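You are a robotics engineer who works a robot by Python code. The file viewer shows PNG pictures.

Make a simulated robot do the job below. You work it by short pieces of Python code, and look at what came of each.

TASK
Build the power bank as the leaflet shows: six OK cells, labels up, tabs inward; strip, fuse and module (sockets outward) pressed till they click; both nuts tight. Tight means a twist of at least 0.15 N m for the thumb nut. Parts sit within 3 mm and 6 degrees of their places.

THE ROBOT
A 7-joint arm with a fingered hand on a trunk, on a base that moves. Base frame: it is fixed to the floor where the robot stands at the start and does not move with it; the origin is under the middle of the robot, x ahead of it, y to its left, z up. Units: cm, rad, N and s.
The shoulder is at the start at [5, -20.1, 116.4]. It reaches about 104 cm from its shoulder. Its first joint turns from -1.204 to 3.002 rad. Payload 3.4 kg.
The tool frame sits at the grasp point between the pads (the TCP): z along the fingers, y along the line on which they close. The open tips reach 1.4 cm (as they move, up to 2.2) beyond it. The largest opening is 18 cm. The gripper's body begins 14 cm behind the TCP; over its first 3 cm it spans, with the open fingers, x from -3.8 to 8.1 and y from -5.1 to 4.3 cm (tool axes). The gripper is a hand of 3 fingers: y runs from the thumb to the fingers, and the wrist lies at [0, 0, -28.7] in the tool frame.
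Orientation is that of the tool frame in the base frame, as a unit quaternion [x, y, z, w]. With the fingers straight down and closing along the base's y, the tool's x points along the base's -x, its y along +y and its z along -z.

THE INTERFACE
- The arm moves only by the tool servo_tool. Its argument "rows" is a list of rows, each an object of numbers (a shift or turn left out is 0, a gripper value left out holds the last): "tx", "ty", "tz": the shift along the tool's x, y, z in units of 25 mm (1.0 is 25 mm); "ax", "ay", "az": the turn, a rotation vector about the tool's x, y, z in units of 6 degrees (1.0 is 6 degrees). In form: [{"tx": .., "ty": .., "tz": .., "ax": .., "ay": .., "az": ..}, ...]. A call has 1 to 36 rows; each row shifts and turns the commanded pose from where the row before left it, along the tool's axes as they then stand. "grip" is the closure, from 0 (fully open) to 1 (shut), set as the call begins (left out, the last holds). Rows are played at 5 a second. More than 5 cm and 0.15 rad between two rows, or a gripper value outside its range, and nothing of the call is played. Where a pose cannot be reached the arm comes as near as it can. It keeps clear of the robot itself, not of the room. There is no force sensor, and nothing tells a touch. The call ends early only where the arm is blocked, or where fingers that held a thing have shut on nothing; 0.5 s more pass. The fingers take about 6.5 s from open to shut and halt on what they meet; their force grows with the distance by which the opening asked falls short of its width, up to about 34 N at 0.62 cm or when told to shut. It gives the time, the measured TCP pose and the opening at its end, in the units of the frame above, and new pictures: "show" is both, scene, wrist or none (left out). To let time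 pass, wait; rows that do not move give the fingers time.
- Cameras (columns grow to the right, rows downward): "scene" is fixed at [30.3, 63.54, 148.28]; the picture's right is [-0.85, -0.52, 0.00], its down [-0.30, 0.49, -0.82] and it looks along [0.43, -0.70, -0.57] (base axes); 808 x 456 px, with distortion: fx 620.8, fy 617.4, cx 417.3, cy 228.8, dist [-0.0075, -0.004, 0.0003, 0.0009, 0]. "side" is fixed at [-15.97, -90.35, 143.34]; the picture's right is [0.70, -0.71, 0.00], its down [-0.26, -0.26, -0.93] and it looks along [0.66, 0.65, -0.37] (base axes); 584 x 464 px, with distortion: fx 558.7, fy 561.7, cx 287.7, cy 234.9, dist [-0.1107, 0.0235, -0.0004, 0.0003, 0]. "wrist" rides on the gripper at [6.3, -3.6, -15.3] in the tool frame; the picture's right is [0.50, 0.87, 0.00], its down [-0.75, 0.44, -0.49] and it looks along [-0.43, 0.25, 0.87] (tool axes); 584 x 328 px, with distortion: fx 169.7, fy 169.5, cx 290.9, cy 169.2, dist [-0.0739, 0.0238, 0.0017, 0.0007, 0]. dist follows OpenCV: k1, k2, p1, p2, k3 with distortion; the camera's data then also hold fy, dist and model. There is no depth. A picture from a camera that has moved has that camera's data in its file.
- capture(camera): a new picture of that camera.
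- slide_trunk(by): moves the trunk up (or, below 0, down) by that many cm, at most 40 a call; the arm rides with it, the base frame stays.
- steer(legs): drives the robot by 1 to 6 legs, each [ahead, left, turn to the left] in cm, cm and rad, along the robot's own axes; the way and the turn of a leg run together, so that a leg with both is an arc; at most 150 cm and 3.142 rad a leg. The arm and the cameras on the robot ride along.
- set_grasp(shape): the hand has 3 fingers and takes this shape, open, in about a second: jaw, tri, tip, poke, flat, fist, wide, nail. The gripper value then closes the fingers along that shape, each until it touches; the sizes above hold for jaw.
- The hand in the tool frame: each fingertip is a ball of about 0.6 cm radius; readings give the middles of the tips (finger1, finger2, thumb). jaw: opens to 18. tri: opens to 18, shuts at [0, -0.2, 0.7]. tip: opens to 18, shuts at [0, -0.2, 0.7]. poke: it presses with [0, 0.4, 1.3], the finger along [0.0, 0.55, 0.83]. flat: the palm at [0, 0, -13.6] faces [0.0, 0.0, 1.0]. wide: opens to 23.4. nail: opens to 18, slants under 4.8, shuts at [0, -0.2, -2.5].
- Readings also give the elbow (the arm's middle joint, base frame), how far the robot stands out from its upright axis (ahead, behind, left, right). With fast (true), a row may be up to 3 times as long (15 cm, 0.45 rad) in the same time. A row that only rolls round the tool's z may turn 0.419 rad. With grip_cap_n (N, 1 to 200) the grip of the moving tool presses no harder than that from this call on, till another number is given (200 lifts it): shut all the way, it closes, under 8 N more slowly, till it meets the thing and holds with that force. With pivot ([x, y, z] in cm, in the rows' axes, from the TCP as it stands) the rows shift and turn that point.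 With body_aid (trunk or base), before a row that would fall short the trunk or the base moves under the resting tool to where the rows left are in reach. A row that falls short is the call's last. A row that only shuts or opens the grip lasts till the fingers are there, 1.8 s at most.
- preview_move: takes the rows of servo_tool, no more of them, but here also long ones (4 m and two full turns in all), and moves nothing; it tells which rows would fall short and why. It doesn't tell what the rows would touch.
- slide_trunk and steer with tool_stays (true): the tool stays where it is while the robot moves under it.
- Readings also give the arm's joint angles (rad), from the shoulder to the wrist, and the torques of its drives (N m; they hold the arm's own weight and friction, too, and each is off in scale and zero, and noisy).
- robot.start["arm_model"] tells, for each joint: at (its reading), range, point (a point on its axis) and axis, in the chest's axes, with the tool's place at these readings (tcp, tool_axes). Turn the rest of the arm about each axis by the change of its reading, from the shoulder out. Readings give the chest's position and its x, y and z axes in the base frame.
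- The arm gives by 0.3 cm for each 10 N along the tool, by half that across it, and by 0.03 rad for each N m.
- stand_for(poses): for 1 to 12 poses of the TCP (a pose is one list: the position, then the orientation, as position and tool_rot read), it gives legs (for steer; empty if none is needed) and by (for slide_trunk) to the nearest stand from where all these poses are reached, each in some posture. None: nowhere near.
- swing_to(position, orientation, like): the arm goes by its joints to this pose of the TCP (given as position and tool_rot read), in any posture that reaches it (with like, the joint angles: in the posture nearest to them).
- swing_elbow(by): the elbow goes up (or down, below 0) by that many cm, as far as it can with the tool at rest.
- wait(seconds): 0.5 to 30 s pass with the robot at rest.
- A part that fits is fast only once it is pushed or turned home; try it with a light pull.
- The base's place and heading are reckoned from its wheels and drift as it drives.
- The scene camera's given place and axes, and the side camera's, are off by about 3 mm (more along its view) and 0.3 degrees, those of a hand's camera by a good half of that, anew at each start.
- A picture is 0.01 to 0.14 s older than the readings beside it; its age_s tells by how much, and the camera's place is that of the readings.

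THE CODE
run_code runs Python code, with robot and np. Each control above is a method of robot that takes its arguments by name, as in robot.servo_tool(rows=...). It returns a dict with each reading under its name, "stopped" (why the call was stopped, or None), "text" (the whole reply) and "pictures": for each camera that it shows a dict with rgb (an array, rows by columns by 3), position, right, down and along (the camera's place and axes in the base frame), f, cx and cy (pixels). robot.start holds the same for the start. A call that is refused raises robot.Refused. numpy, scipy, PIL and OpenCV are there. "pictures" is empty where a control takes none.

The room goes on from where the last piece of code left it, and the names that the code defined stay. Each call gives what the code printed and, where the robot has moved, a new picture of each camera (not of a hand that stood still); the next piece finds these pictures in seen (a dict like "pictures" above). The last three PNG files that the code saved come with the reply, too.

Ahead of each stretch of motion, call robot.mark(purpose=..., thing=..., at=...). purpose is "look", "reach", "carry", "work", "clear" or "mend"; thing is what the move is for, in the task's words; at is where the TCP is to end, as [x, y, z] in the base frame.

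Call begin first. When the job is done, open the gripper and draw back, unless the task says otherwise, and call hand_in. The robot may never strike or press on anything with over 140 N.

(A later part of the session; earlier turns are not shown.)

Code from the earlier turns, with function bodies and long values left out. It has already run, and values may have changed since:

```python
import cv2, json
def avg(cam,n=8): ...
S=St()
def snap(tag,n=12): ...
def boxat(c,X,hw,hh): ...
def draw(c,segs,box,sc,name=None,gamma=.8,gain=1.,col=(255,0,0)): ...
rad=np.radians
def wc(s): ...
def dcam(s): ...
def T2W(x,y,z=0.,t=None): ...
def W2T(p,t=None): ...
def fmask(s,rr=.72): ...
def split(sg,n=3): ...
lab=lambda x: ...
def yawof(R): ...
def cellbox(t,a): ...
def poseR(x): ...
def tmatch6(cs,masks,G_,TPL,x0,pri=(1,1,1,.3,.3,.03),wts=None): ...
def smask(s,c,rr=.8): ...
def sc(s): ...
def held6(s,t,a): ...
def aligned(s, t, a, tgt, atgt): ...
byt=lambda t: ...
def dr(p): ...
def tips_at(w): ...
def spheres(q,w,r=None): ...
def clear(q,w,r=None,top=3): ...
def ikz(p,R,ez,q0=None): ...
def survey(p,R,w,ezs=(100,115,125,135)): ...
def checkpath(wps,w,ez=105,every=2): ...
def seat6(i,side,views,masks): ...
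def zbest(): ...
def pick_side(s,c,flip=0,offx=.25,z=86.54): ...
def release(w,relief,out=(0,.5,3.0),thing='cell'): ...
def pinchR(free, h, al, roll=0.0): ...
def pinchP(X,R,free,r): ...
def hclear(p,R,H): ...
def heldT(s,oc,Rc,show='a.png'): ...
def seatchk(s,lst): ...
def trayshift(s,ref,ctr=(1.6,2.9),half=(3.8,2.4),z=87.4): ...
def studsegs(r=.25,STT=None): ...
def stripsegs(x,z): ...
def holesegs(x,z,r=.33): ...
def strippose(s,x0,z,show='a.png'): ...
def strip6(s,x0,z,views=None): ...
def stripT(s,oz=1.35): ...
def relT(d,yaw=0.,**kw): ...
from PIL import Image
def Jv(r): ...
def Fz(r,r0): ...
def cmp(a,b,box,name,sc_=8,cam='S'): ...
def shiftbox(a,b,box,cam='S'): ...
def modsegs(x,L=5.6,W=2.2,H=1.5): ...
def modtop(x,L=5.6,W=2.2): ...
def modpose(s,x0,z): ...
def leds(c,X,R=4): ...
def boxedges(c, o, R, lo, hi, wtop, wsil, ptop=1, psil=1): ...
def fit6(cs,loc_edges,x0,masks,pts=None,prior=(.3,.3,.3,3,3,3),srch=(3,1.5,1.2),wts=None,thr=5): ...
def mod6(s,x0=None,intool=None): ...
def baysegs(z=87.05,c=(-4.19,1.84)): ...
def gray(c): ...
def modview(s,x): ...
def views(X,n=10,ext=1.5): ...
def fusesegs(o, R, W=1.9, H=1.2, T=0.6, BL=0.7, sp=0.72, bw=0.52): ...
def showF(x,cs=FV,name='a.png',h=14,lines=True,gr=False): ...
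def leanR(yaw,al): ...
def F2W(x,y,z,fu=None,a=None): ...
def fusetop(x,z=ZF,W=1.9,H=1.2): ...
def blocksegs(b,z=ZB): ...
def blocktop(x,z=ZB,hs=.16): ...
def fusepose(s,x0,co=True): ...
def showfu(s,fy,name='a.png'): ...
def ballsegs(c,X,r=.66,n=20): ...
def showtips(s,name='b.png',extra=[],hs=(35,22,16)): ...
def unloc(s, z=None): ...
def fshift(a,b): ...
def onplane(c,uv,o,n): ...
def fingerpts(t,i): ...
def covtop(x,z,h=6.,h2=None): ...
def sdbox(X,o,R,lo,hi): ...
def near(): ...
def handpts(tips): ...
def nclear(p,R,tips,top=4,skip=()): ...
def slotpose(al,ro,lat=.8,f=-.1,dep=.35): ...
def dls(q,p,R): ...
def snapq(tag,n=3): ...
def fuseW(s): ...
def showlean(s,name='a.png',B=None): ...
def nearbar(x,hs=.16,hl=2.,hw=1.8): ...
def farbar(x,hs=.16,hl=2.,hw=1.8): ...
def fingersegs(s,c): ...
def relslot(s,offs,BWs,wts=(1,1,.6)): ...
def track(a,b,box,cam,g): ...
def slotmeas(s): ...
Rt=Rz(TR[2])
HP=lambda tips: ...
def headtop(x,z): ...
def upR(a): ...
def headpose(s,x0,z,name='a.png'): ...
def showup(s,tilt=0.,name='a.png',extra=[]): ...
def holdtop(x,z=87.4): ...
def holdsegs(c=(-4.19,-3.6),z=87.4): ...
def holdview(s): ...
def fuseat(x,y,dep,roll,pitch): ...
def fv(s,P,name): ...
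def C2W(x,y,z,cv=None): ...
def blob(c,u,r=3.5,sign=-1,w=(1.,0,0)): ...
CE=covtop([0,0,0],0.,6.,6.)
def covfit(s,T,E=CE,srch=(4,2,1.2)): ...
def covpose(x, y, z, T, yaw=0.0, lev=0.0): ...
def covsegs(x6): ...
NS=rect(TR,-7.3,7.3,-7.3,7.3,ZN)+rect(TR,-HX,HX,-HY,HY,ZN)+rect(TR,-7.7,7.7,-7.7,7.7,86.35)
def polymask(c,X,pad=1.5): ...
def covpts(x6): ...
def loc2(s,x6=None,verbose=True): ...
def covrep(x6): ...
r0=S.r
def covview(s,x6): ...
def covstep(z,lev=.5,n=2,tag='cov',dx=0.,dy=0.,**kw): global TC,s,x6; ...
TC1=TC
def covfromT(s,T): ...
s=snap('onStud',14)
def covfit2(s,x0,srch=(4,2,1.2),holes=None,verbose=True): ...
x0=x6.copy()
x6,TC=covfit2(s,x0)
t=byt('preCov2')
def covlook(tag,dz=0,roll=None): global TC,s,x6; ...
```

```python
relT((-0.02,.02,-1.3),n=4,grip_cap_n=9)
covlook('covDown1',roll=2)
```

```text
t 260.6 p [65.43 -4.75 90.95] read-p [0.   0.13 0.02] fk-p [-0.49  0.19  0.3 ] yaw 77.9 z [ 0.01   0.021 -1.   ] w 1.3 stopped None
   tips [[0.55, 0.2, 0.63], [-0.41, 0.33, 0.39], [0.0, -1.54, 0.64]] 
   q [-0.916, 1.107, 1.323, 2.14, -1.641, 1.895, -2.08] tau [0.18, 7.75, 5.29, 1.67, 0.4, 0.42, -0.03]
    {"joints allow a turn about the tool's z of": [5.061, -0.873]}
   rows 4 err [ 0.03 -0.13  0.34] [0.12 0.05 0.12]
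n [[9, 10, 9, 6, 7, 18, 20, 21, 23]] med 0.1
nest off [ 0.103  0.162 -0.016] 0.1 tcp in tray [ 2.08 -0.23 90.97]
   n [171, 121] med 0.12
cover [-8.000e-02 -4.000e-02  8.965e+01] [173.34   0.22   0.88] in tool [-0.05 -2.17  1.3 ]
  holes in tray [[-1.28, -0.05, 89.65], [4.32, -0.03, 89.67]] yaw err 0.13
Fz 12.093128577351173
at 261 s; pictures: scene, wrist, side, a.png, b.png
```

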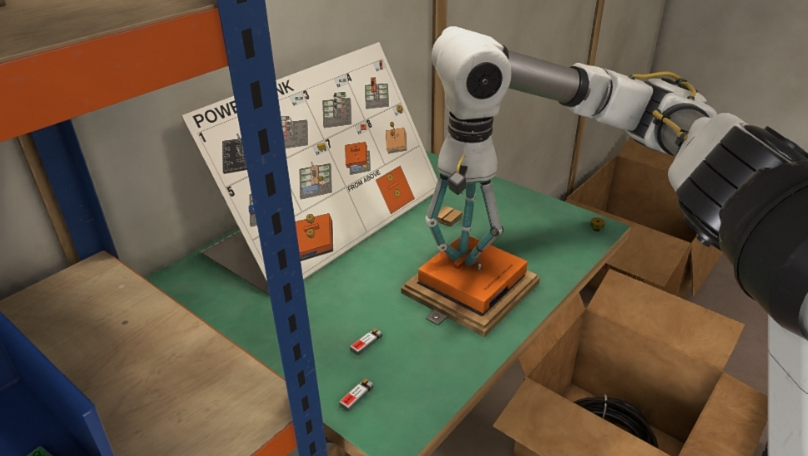

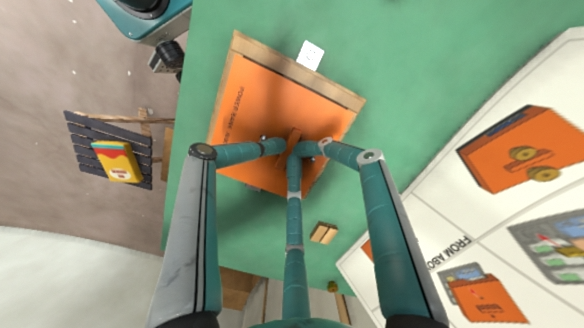

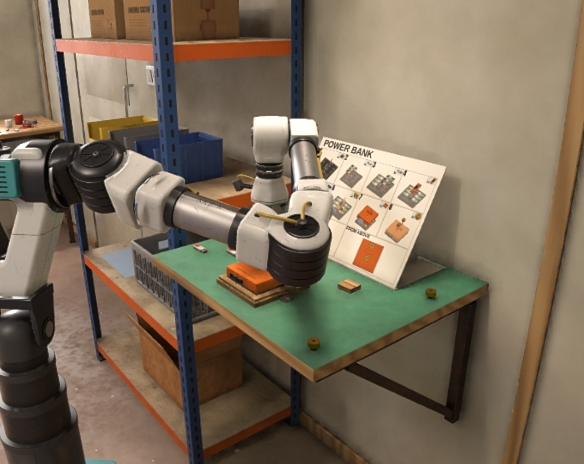

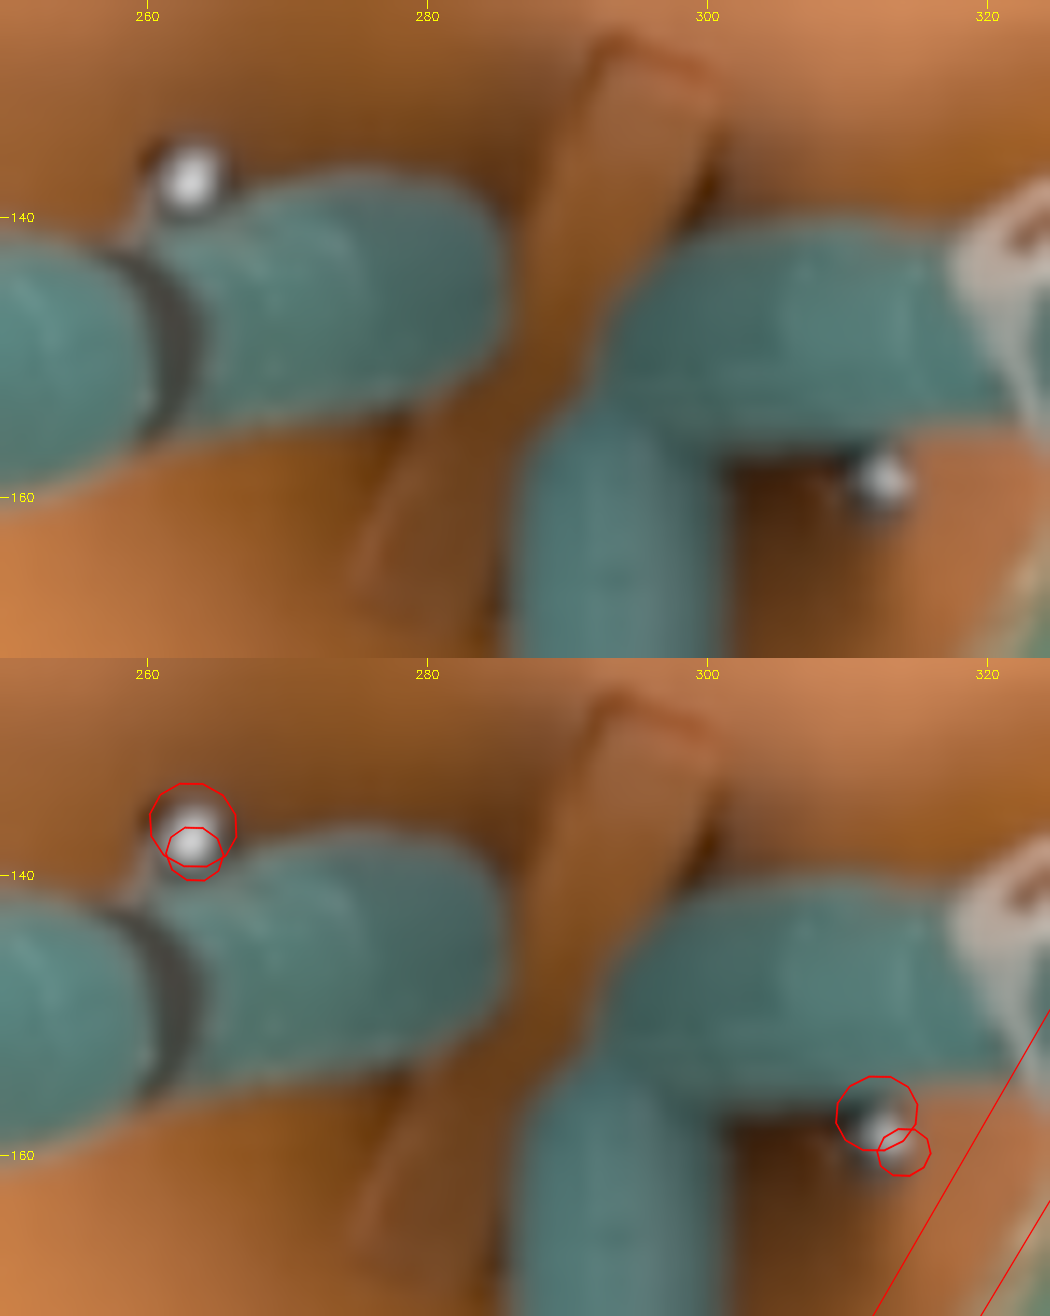

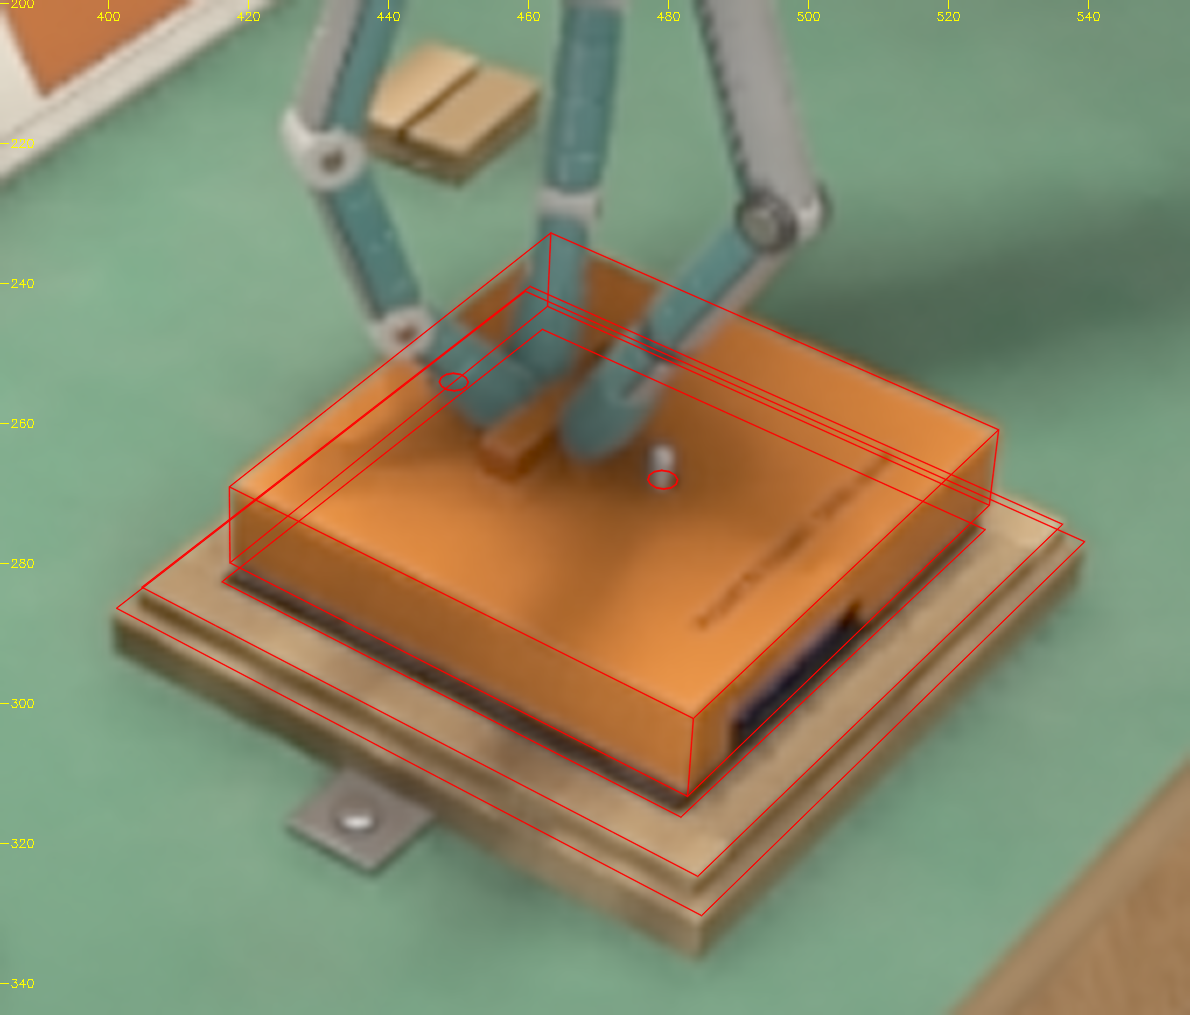

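```python
def F3(r,r0):
    J=Jv(r); d=np.array(r['joint torques'])-np.array(r0['joint torques']); w=np.array([1,1,1,1,2,2,0.])
    return -np.linalg.lstsq((J[:3]*w).T,d*w,rcond=None)[0]
for t in ['preCov','preCov2','onStud','onStud2','onStud3','covDown1']: print(t,(Rt.T@F3(byt(t)['r'],byt('preCov2')['r'])).round(1))
s['D']=avg('side',12)
a=draw(dcam(s),[],(212,252,312,312),10,gamma=.6); b=draw(sc(s),[],(440,262,540,322),10,gamma=.55); Image.fromarray(np.vstack([a,b])).save('a.png')
V=views(T2W(4.41,0,89.5),40,.6); print([(v[0],v[2],v[3]) for v in V if np.hypot(*v[3][:2])>10])
```

```text
preCov [-0.3 -0.1  1. ]
preCov2 [0. 0. 0.]
onStud [-0.6  0.5 12.3]
onStud2 [-0.5  1.7  5.9]
onStud3 [ 0.4  1.2 -1.3]
covDown1 [1.6 0.4 9.4]
[(11.2, 'nailGrip', [-3.0, -15.0, 9.0]), (11.7, 'at', [-7.0, 9.0, 12.0]), (11.7, 'gripC', [-7.0, 9.0, 12.0]), (12.6, 'atFu', [-2.0, -13.0, 12.0]), (13.0, 'hoverC', [-7.0, 9.0, 14.0]), (13.5, 'pushFu', [-3.0, -13.0, 12.0]), (13.8, 'hoverFu', [-1.0, -13.0, 14.0]), (13.9, 'relFu', [-3.0, -15.0, 12.0]), (13.9, 'atFu4', [-3.0, -15.0, 12.0]), (13.9, 'gripFu2', [-3.0, -15.0, 12.0]), (14.0, 'atFu3', [-3.0, -15.0, 12.0]), (14.0, 'gripFu', [-3.0, -15.0, 12.0]), (14.1, 'atFu2', [-3.0, -15.0, 12.0]), (14.3, 'liftFu', [-3.0, -15.0, 13.0]), (15.0, 'liftFu2', [-3.0, -15.0, 14.0]), (15.4, 'fuPress2', [-6.0, -9.0, 15.0]), (15.6, 'inHold2', [-6.0, -9.0, 15.0]), (15.6, 'ctxA', [-6.0, -9.0, 15.0]), (15.6, 'fuPress1', [-6.0, -9.0, 15.0]), (15.6, 'fuPull', [-6.0, -9.0, 15.0]), (15.6, 'fuDown', [-6.0, -9.0, 15.0]), (15.8, 'fuPull2', [-6.0, -9.0, 15.0])]
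at 261 s; pictures: a.png
```

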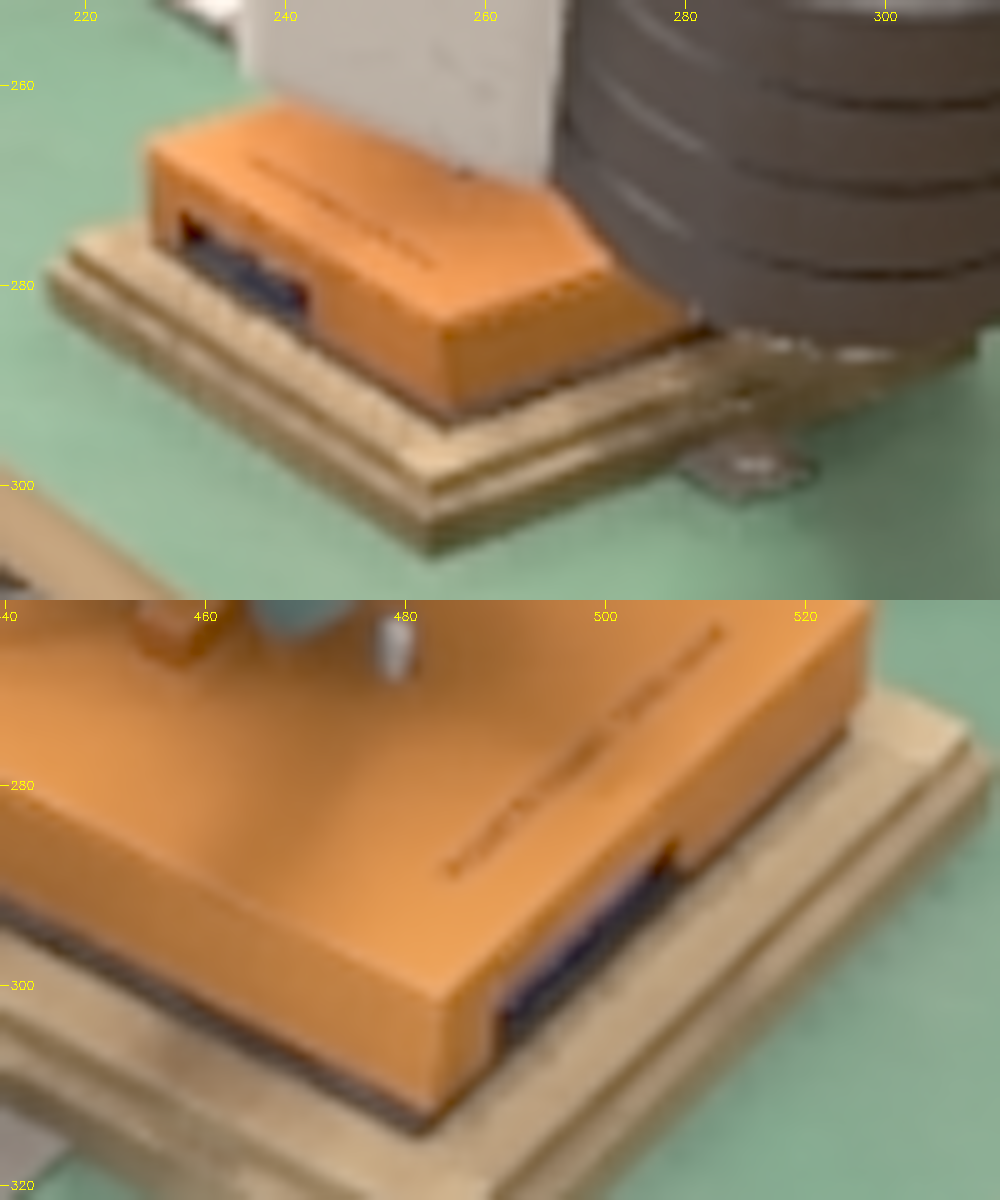

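```python
t=byt('hoverCov'); t2=byt('hoverCovT')
a=np.vstack([draw(sc(k),[],(410,270,530,325),8,gamma=.5) for k in (t,s)])
b=np.vstack([draw(dcam(k),[],(200,258,320,313),8,gamma=.5) for k in (t2,s)])
Image.fromarray(np.hstack([a,b])).save('a.png')
ims=[]
for k in ['nailGrip','atFu','gripCov','at']:
    c=wc(byt(k)); ims.append(cv2.resize(draw(c,[],boxat(c,T2W(1,-1,87.5),70,50),7,gamma=.55),(900,643)))
Image.fromarray(np.vstack([np.hstack(ims[:2]),np.hstack(ims[2:])])).save('b.png')
c=wc(byt('hoverCovT')); draw(c,[],(420,115,540,205),10,'c.png')
```

```text
at 261 s; pictures: a.png, b.png, c.png
```

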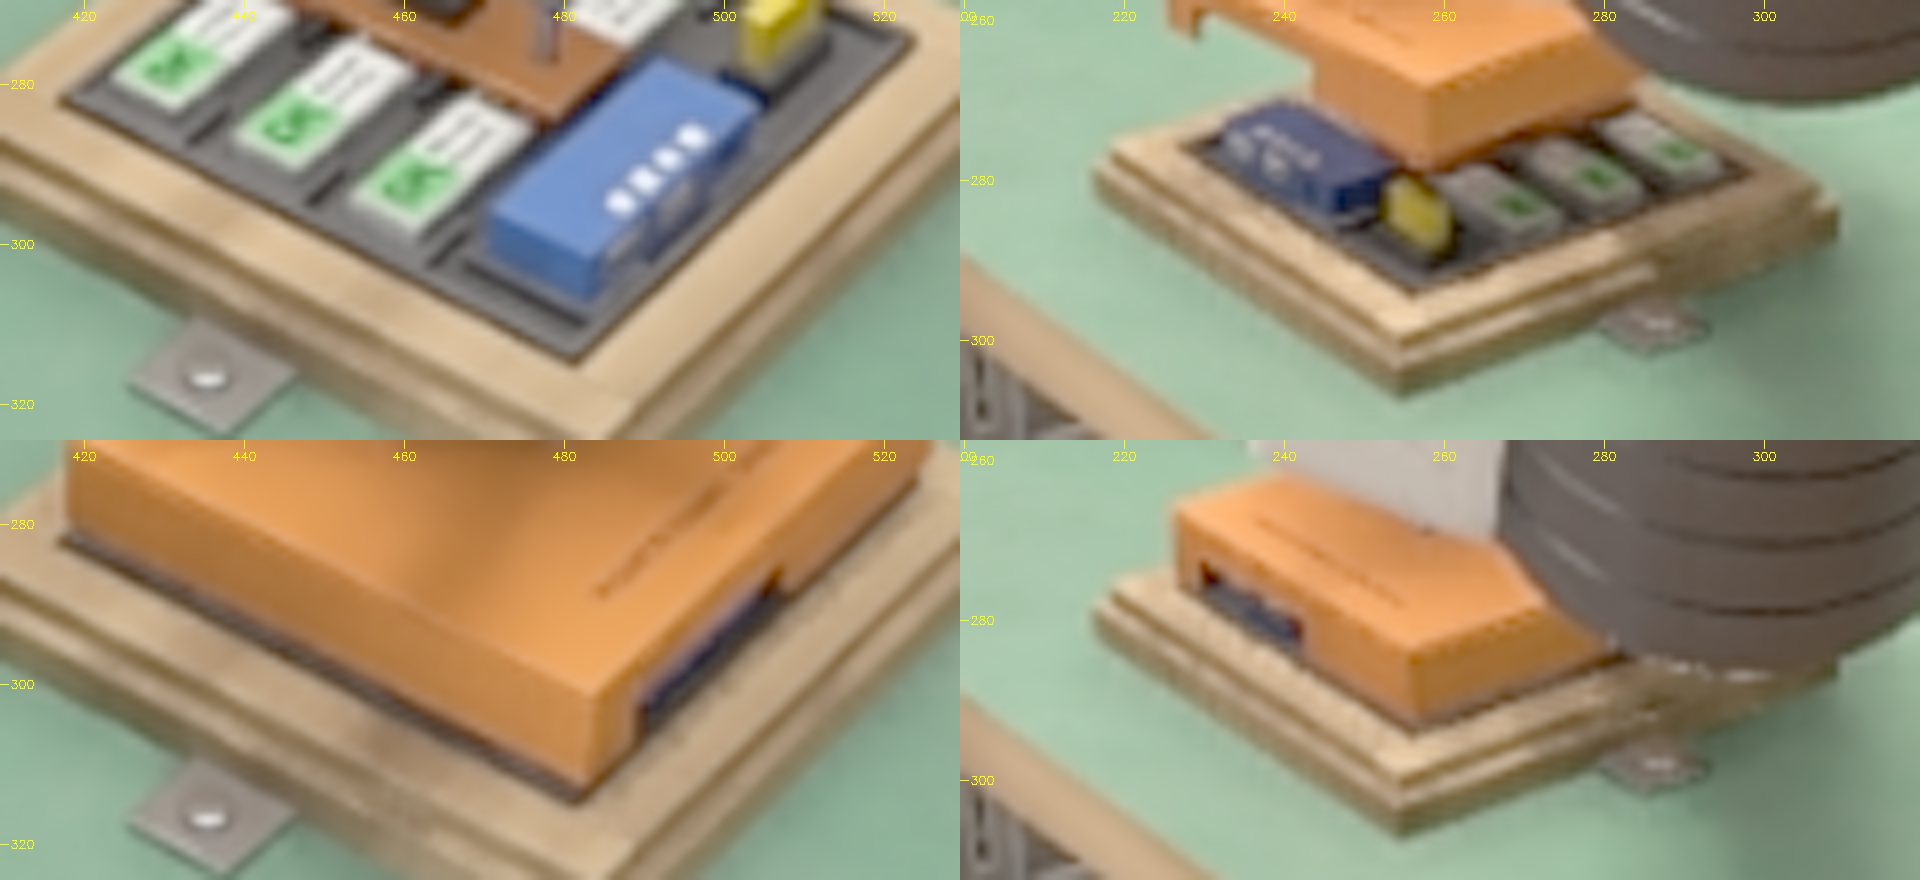

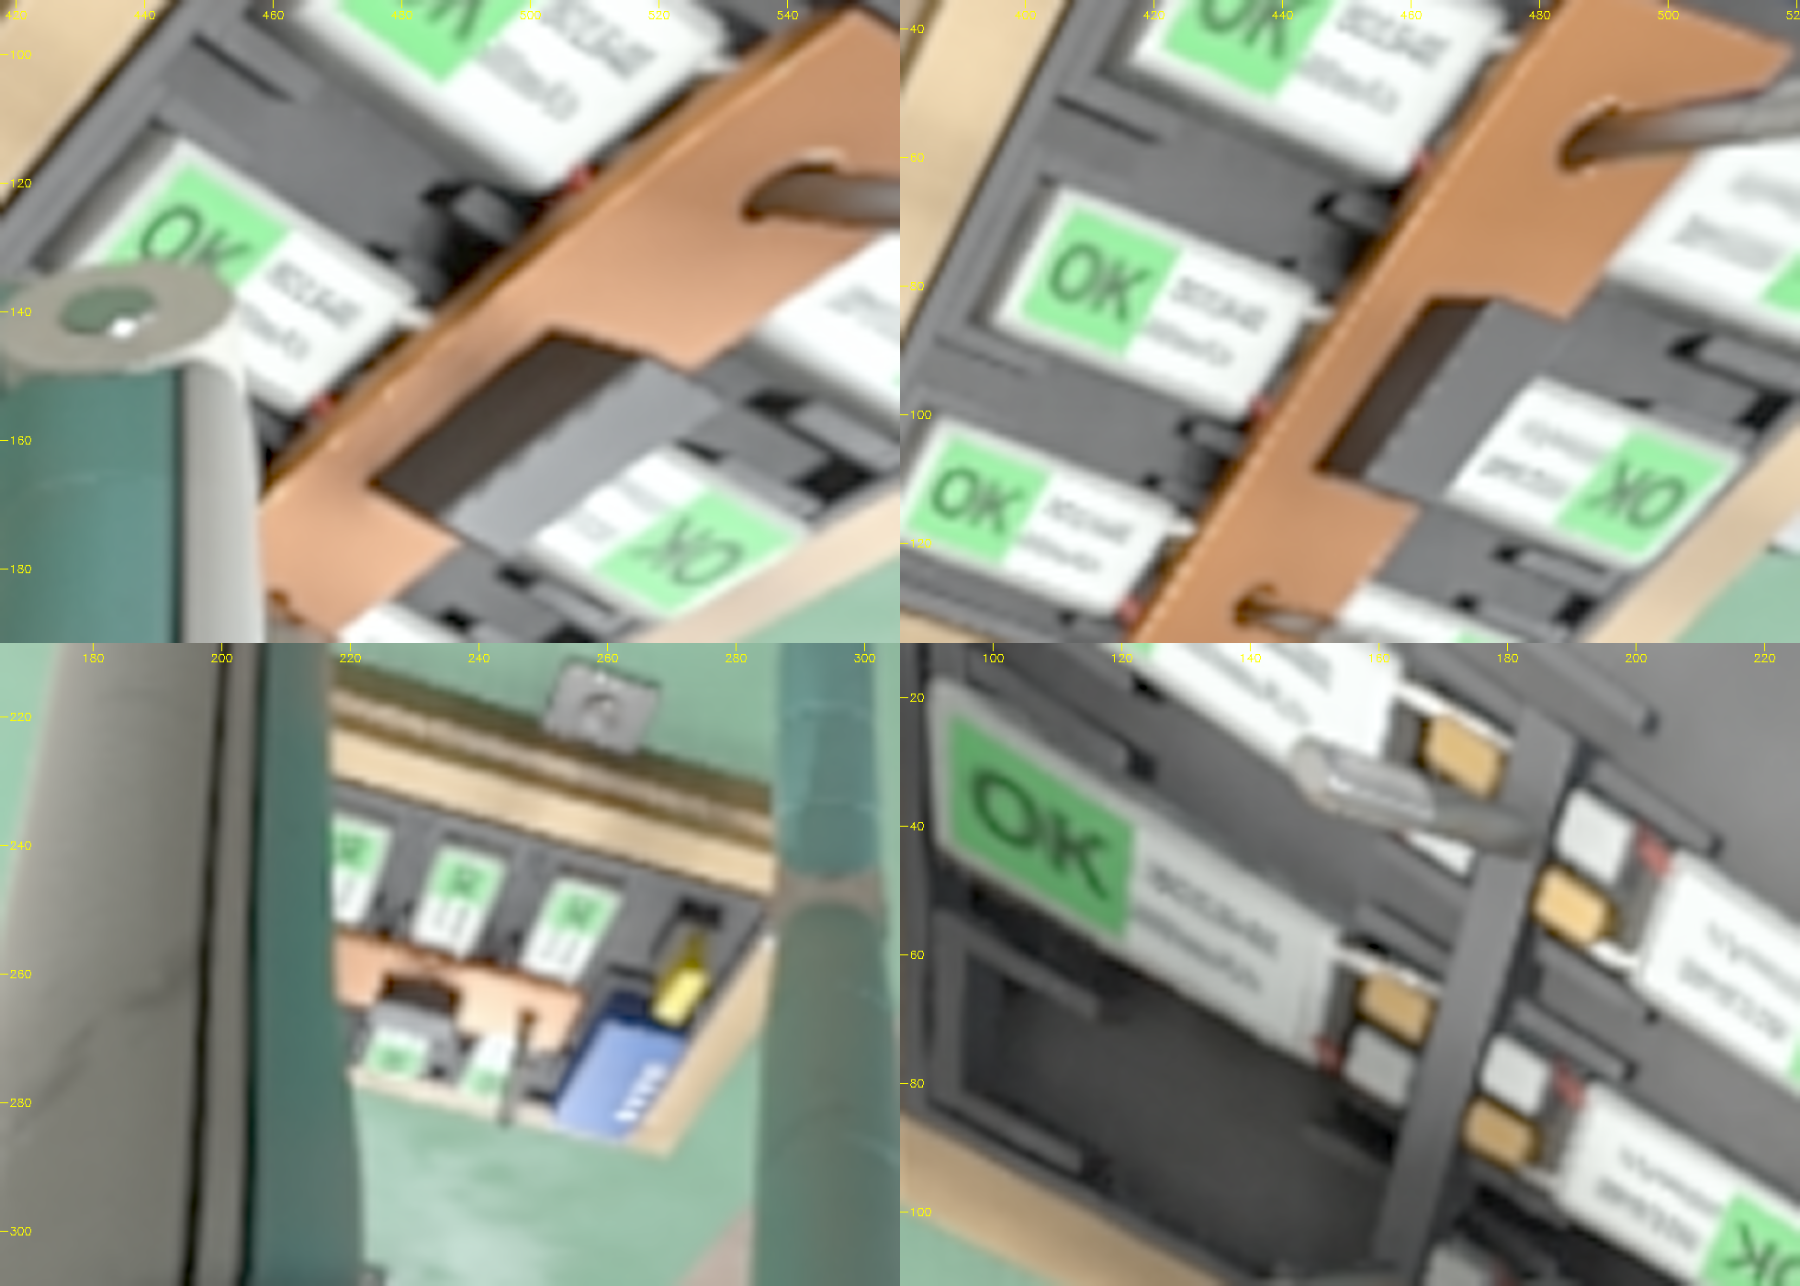

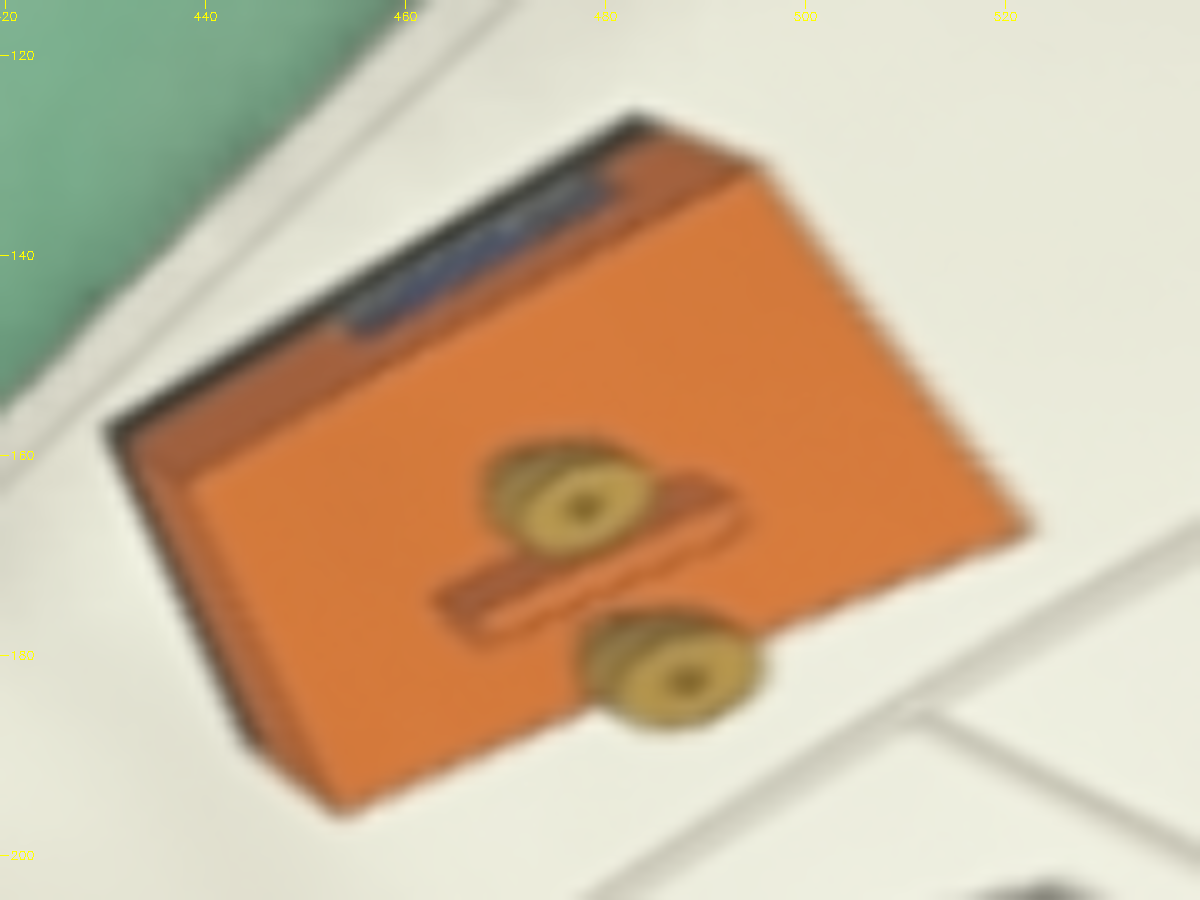

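```python
relT((.16,.15,.1),n=2)
covlook('covDown2',roll=1); print((Rt.T@F3(S.r,byt('preCov2')['r'])).round(1))
```

```text
t 261.5 p [65.58 -4.61 90.74] read-p [-0.01  0.11  0.08] fk-p [-0.45  0.17  0.25] yaw 77.9 z [ 0.008  0.018 -1.   ] w 1.26 stopped None
   tips [[0.36, 0.29, 0.72], [-0.51, 0.19, 0.49], [0.01, -1.57, 0.63]] 
   q [-0.916, 1.112, 1.314, 2.135, -1.644, 1.887, -2.079] tau [3.09, 9.9, 8.71, 1.6, 0.61, -0.37, -0.01]
    {"joints allow a turn about the tool's z of": [5.061, -0.873]}
   rows 2 err [-0.02  0.01 -0.32] [-0.16  0.12  0.  ]
n [[9, 10, 9, 6, 7, 18, 20, 22, 23]] med 0.1
nest off [0.076 0.18  0.015] 0.14 tcp in tray [ 2.25 -0.1  90.72]
   n [170, 115] med 0.11
cover [5.000e-02 3.000e-02 8.933e+01] [172.75   0.37   0.43] in tool [-0.1  -2.21  1.38]
  holes in tray [[-1.15, 0.04, 89.32], [4.45, -0.0, 89.36]] yaw err -0.47
Fz -0.2986690451700576
[-0.8 -1.2 -0.4]
at 262 s; pictures: scene, wrist, side, a.png, b.png
```

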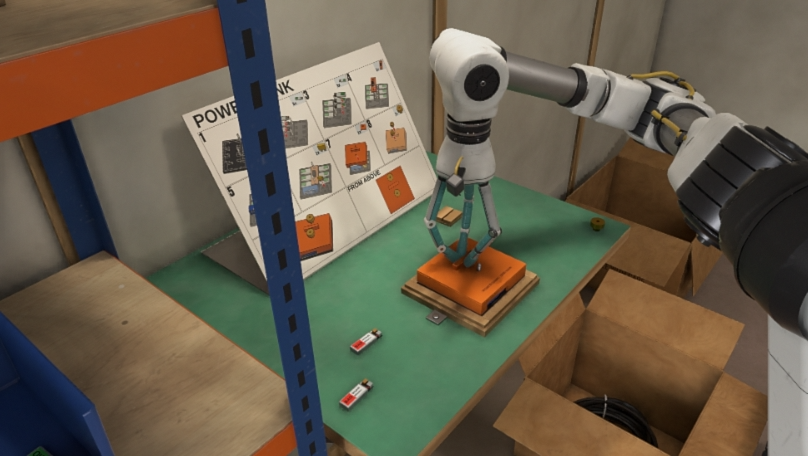

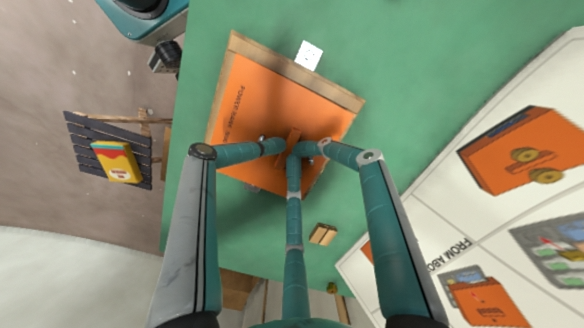

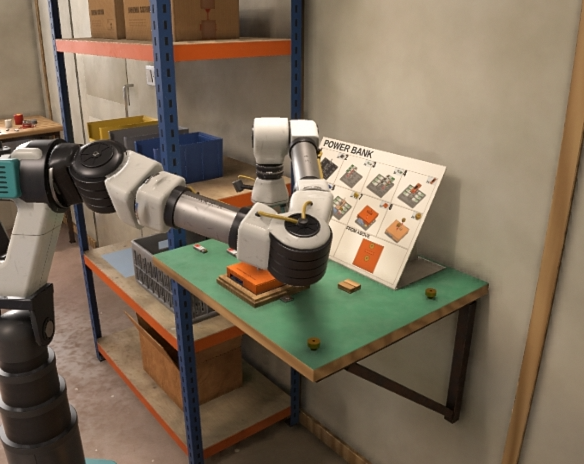

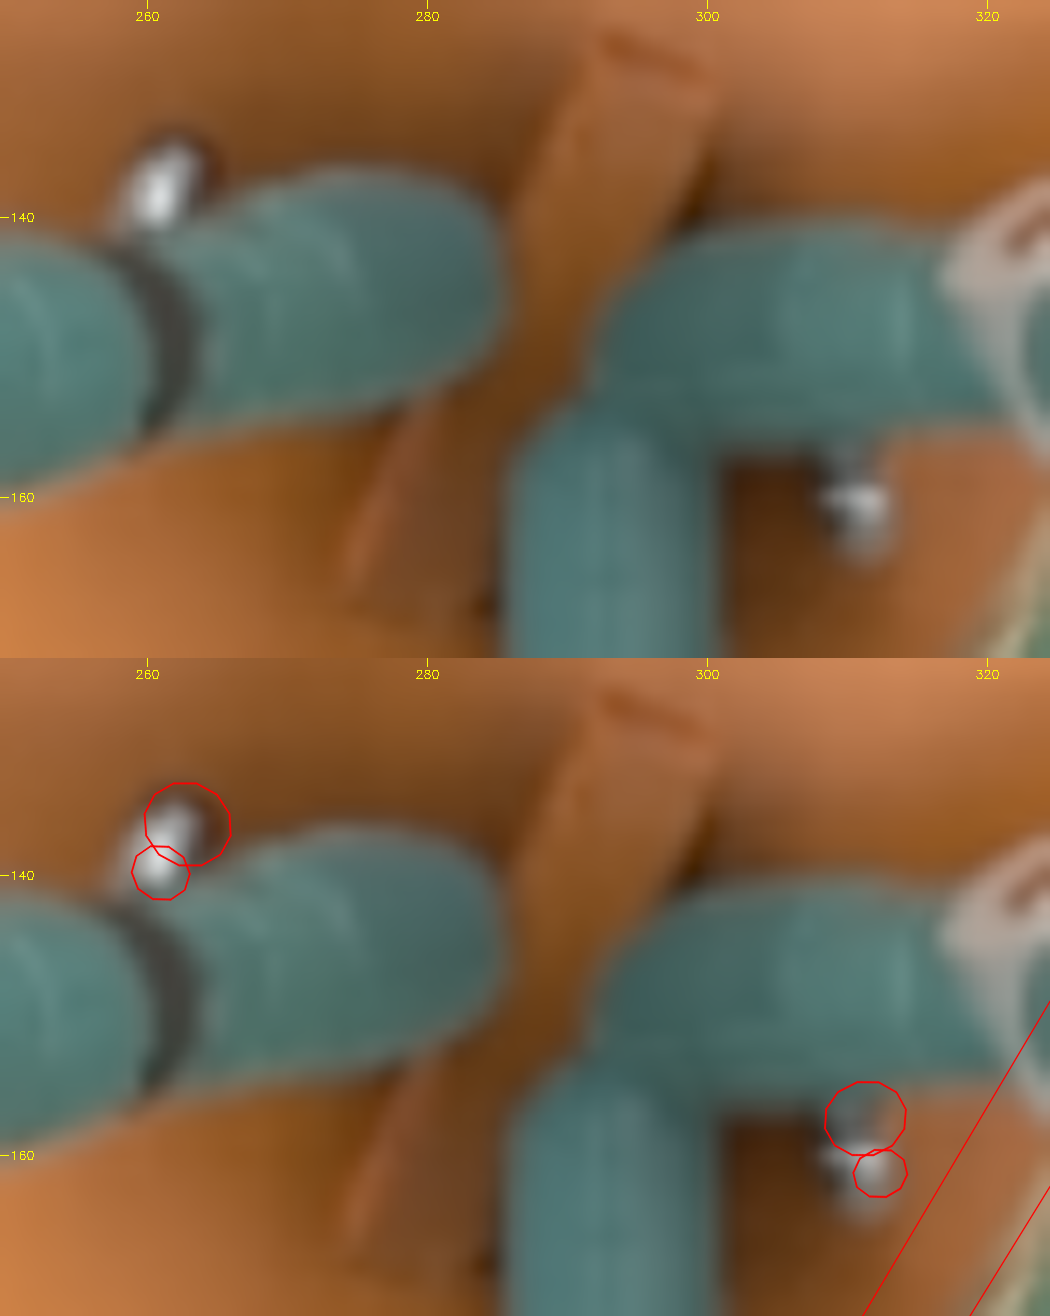

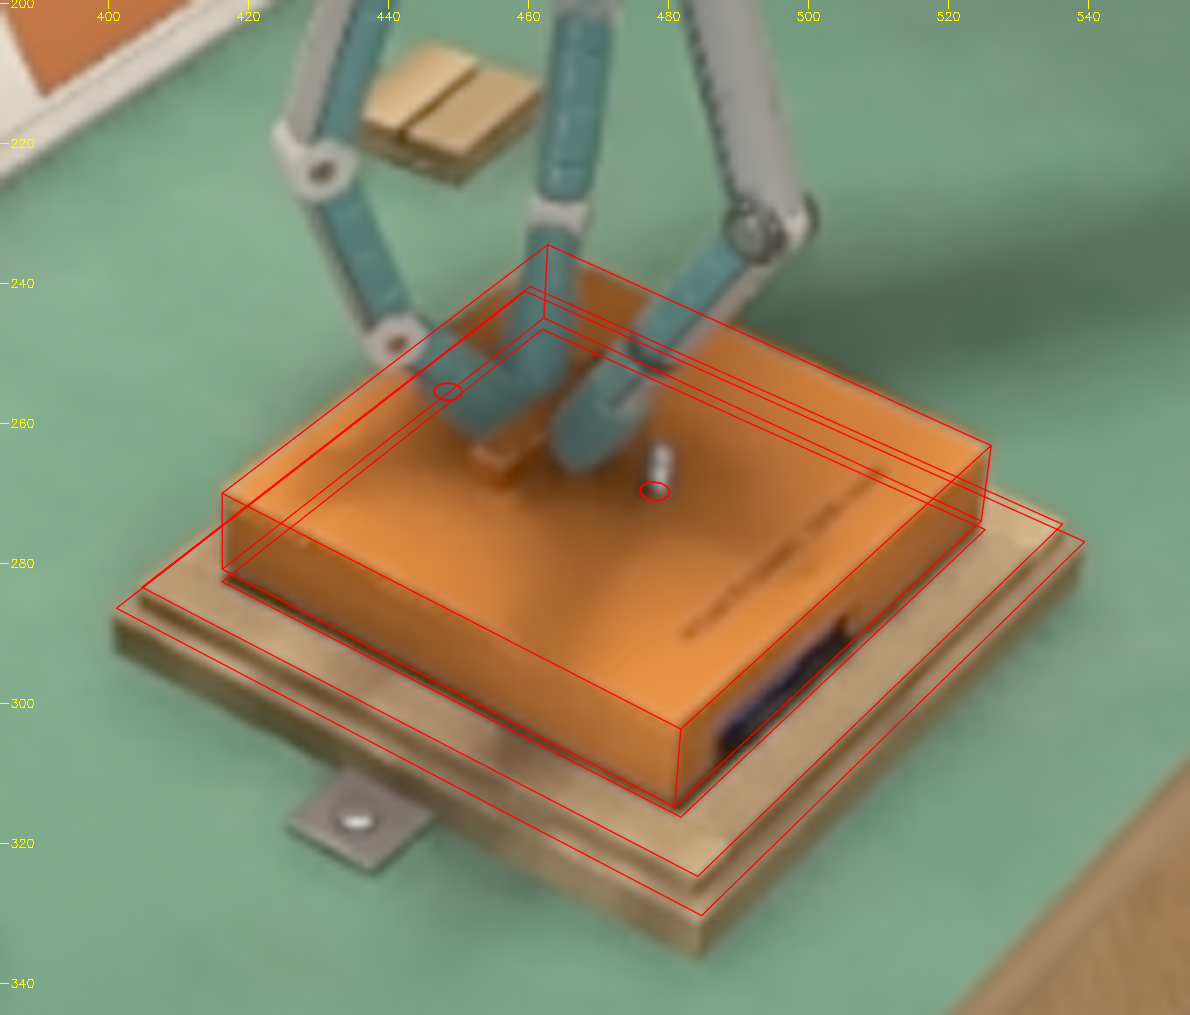

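```python
relT((-.04,0,-.55),n=2)
covlook('covDown3',roll=.5); print((Rt.T@F3(S.r,byt('preCov2')['r'])).round(1))
s['D']=avg('side',12)
a=draw(dcam(s),[],(212,252,312,312),10,gamma=.6); b=draw(sc(s),[],(440,262,540,322),10,gamma=.55); Image.fromarray(np.vstack([a,b])).save('c.png')
```

```text
t 262.5 p [65.53 -4.59 90.54] read-p [0.04 0.04 0.07] fk-p [-0.38  0.39  0.46] yaw 78.0 z [ 0.013  0.02  -1.   ] w 1.29 stopped None
   tips [[0.36, 0.29, 0.72], [-0.47, 0.34, 0.54], [0.08, -1.43, 0.72]] 
   q [-0.915, 1.11, 1.311, 2.136, -1.646, 1.883, -2.08] tau [0.4, 8.43, 4.98, 1.67, 0.5, -0.29, -0.01]
    {"joints allow a turn about the tool's z of": [5.061, -0.873]}
   rows 2 err [-0.01  0.01  0.36] [ 0.13 -0.27  0.06]
n [[9, 10, 9, 6, 7, 18, 20, 22, 23]] med 0.1
nest off [ 0.067  0.144 -0.116] 0.14 tcp in tray [ 2.200e+00 -5.000e-02  9.066e+01]
   n [174, 117] med 0.11
cover [5.00e-02 4.00e-02 8.93e+01] [ 1.728e+02 -3.000e-02  2.000e-01] in tool [-0.14 -2.16  1.34]
  holes in tray [[-1.15, 0.05, 89.3], [4.45, 0.01, 89.29]] yaw err -0.41
Fz 11.63120238111207
[ 0.8 -2.3 10.9]
at 262 s; pictures: scene, wrist, side, a.png, b.png, c.png
```

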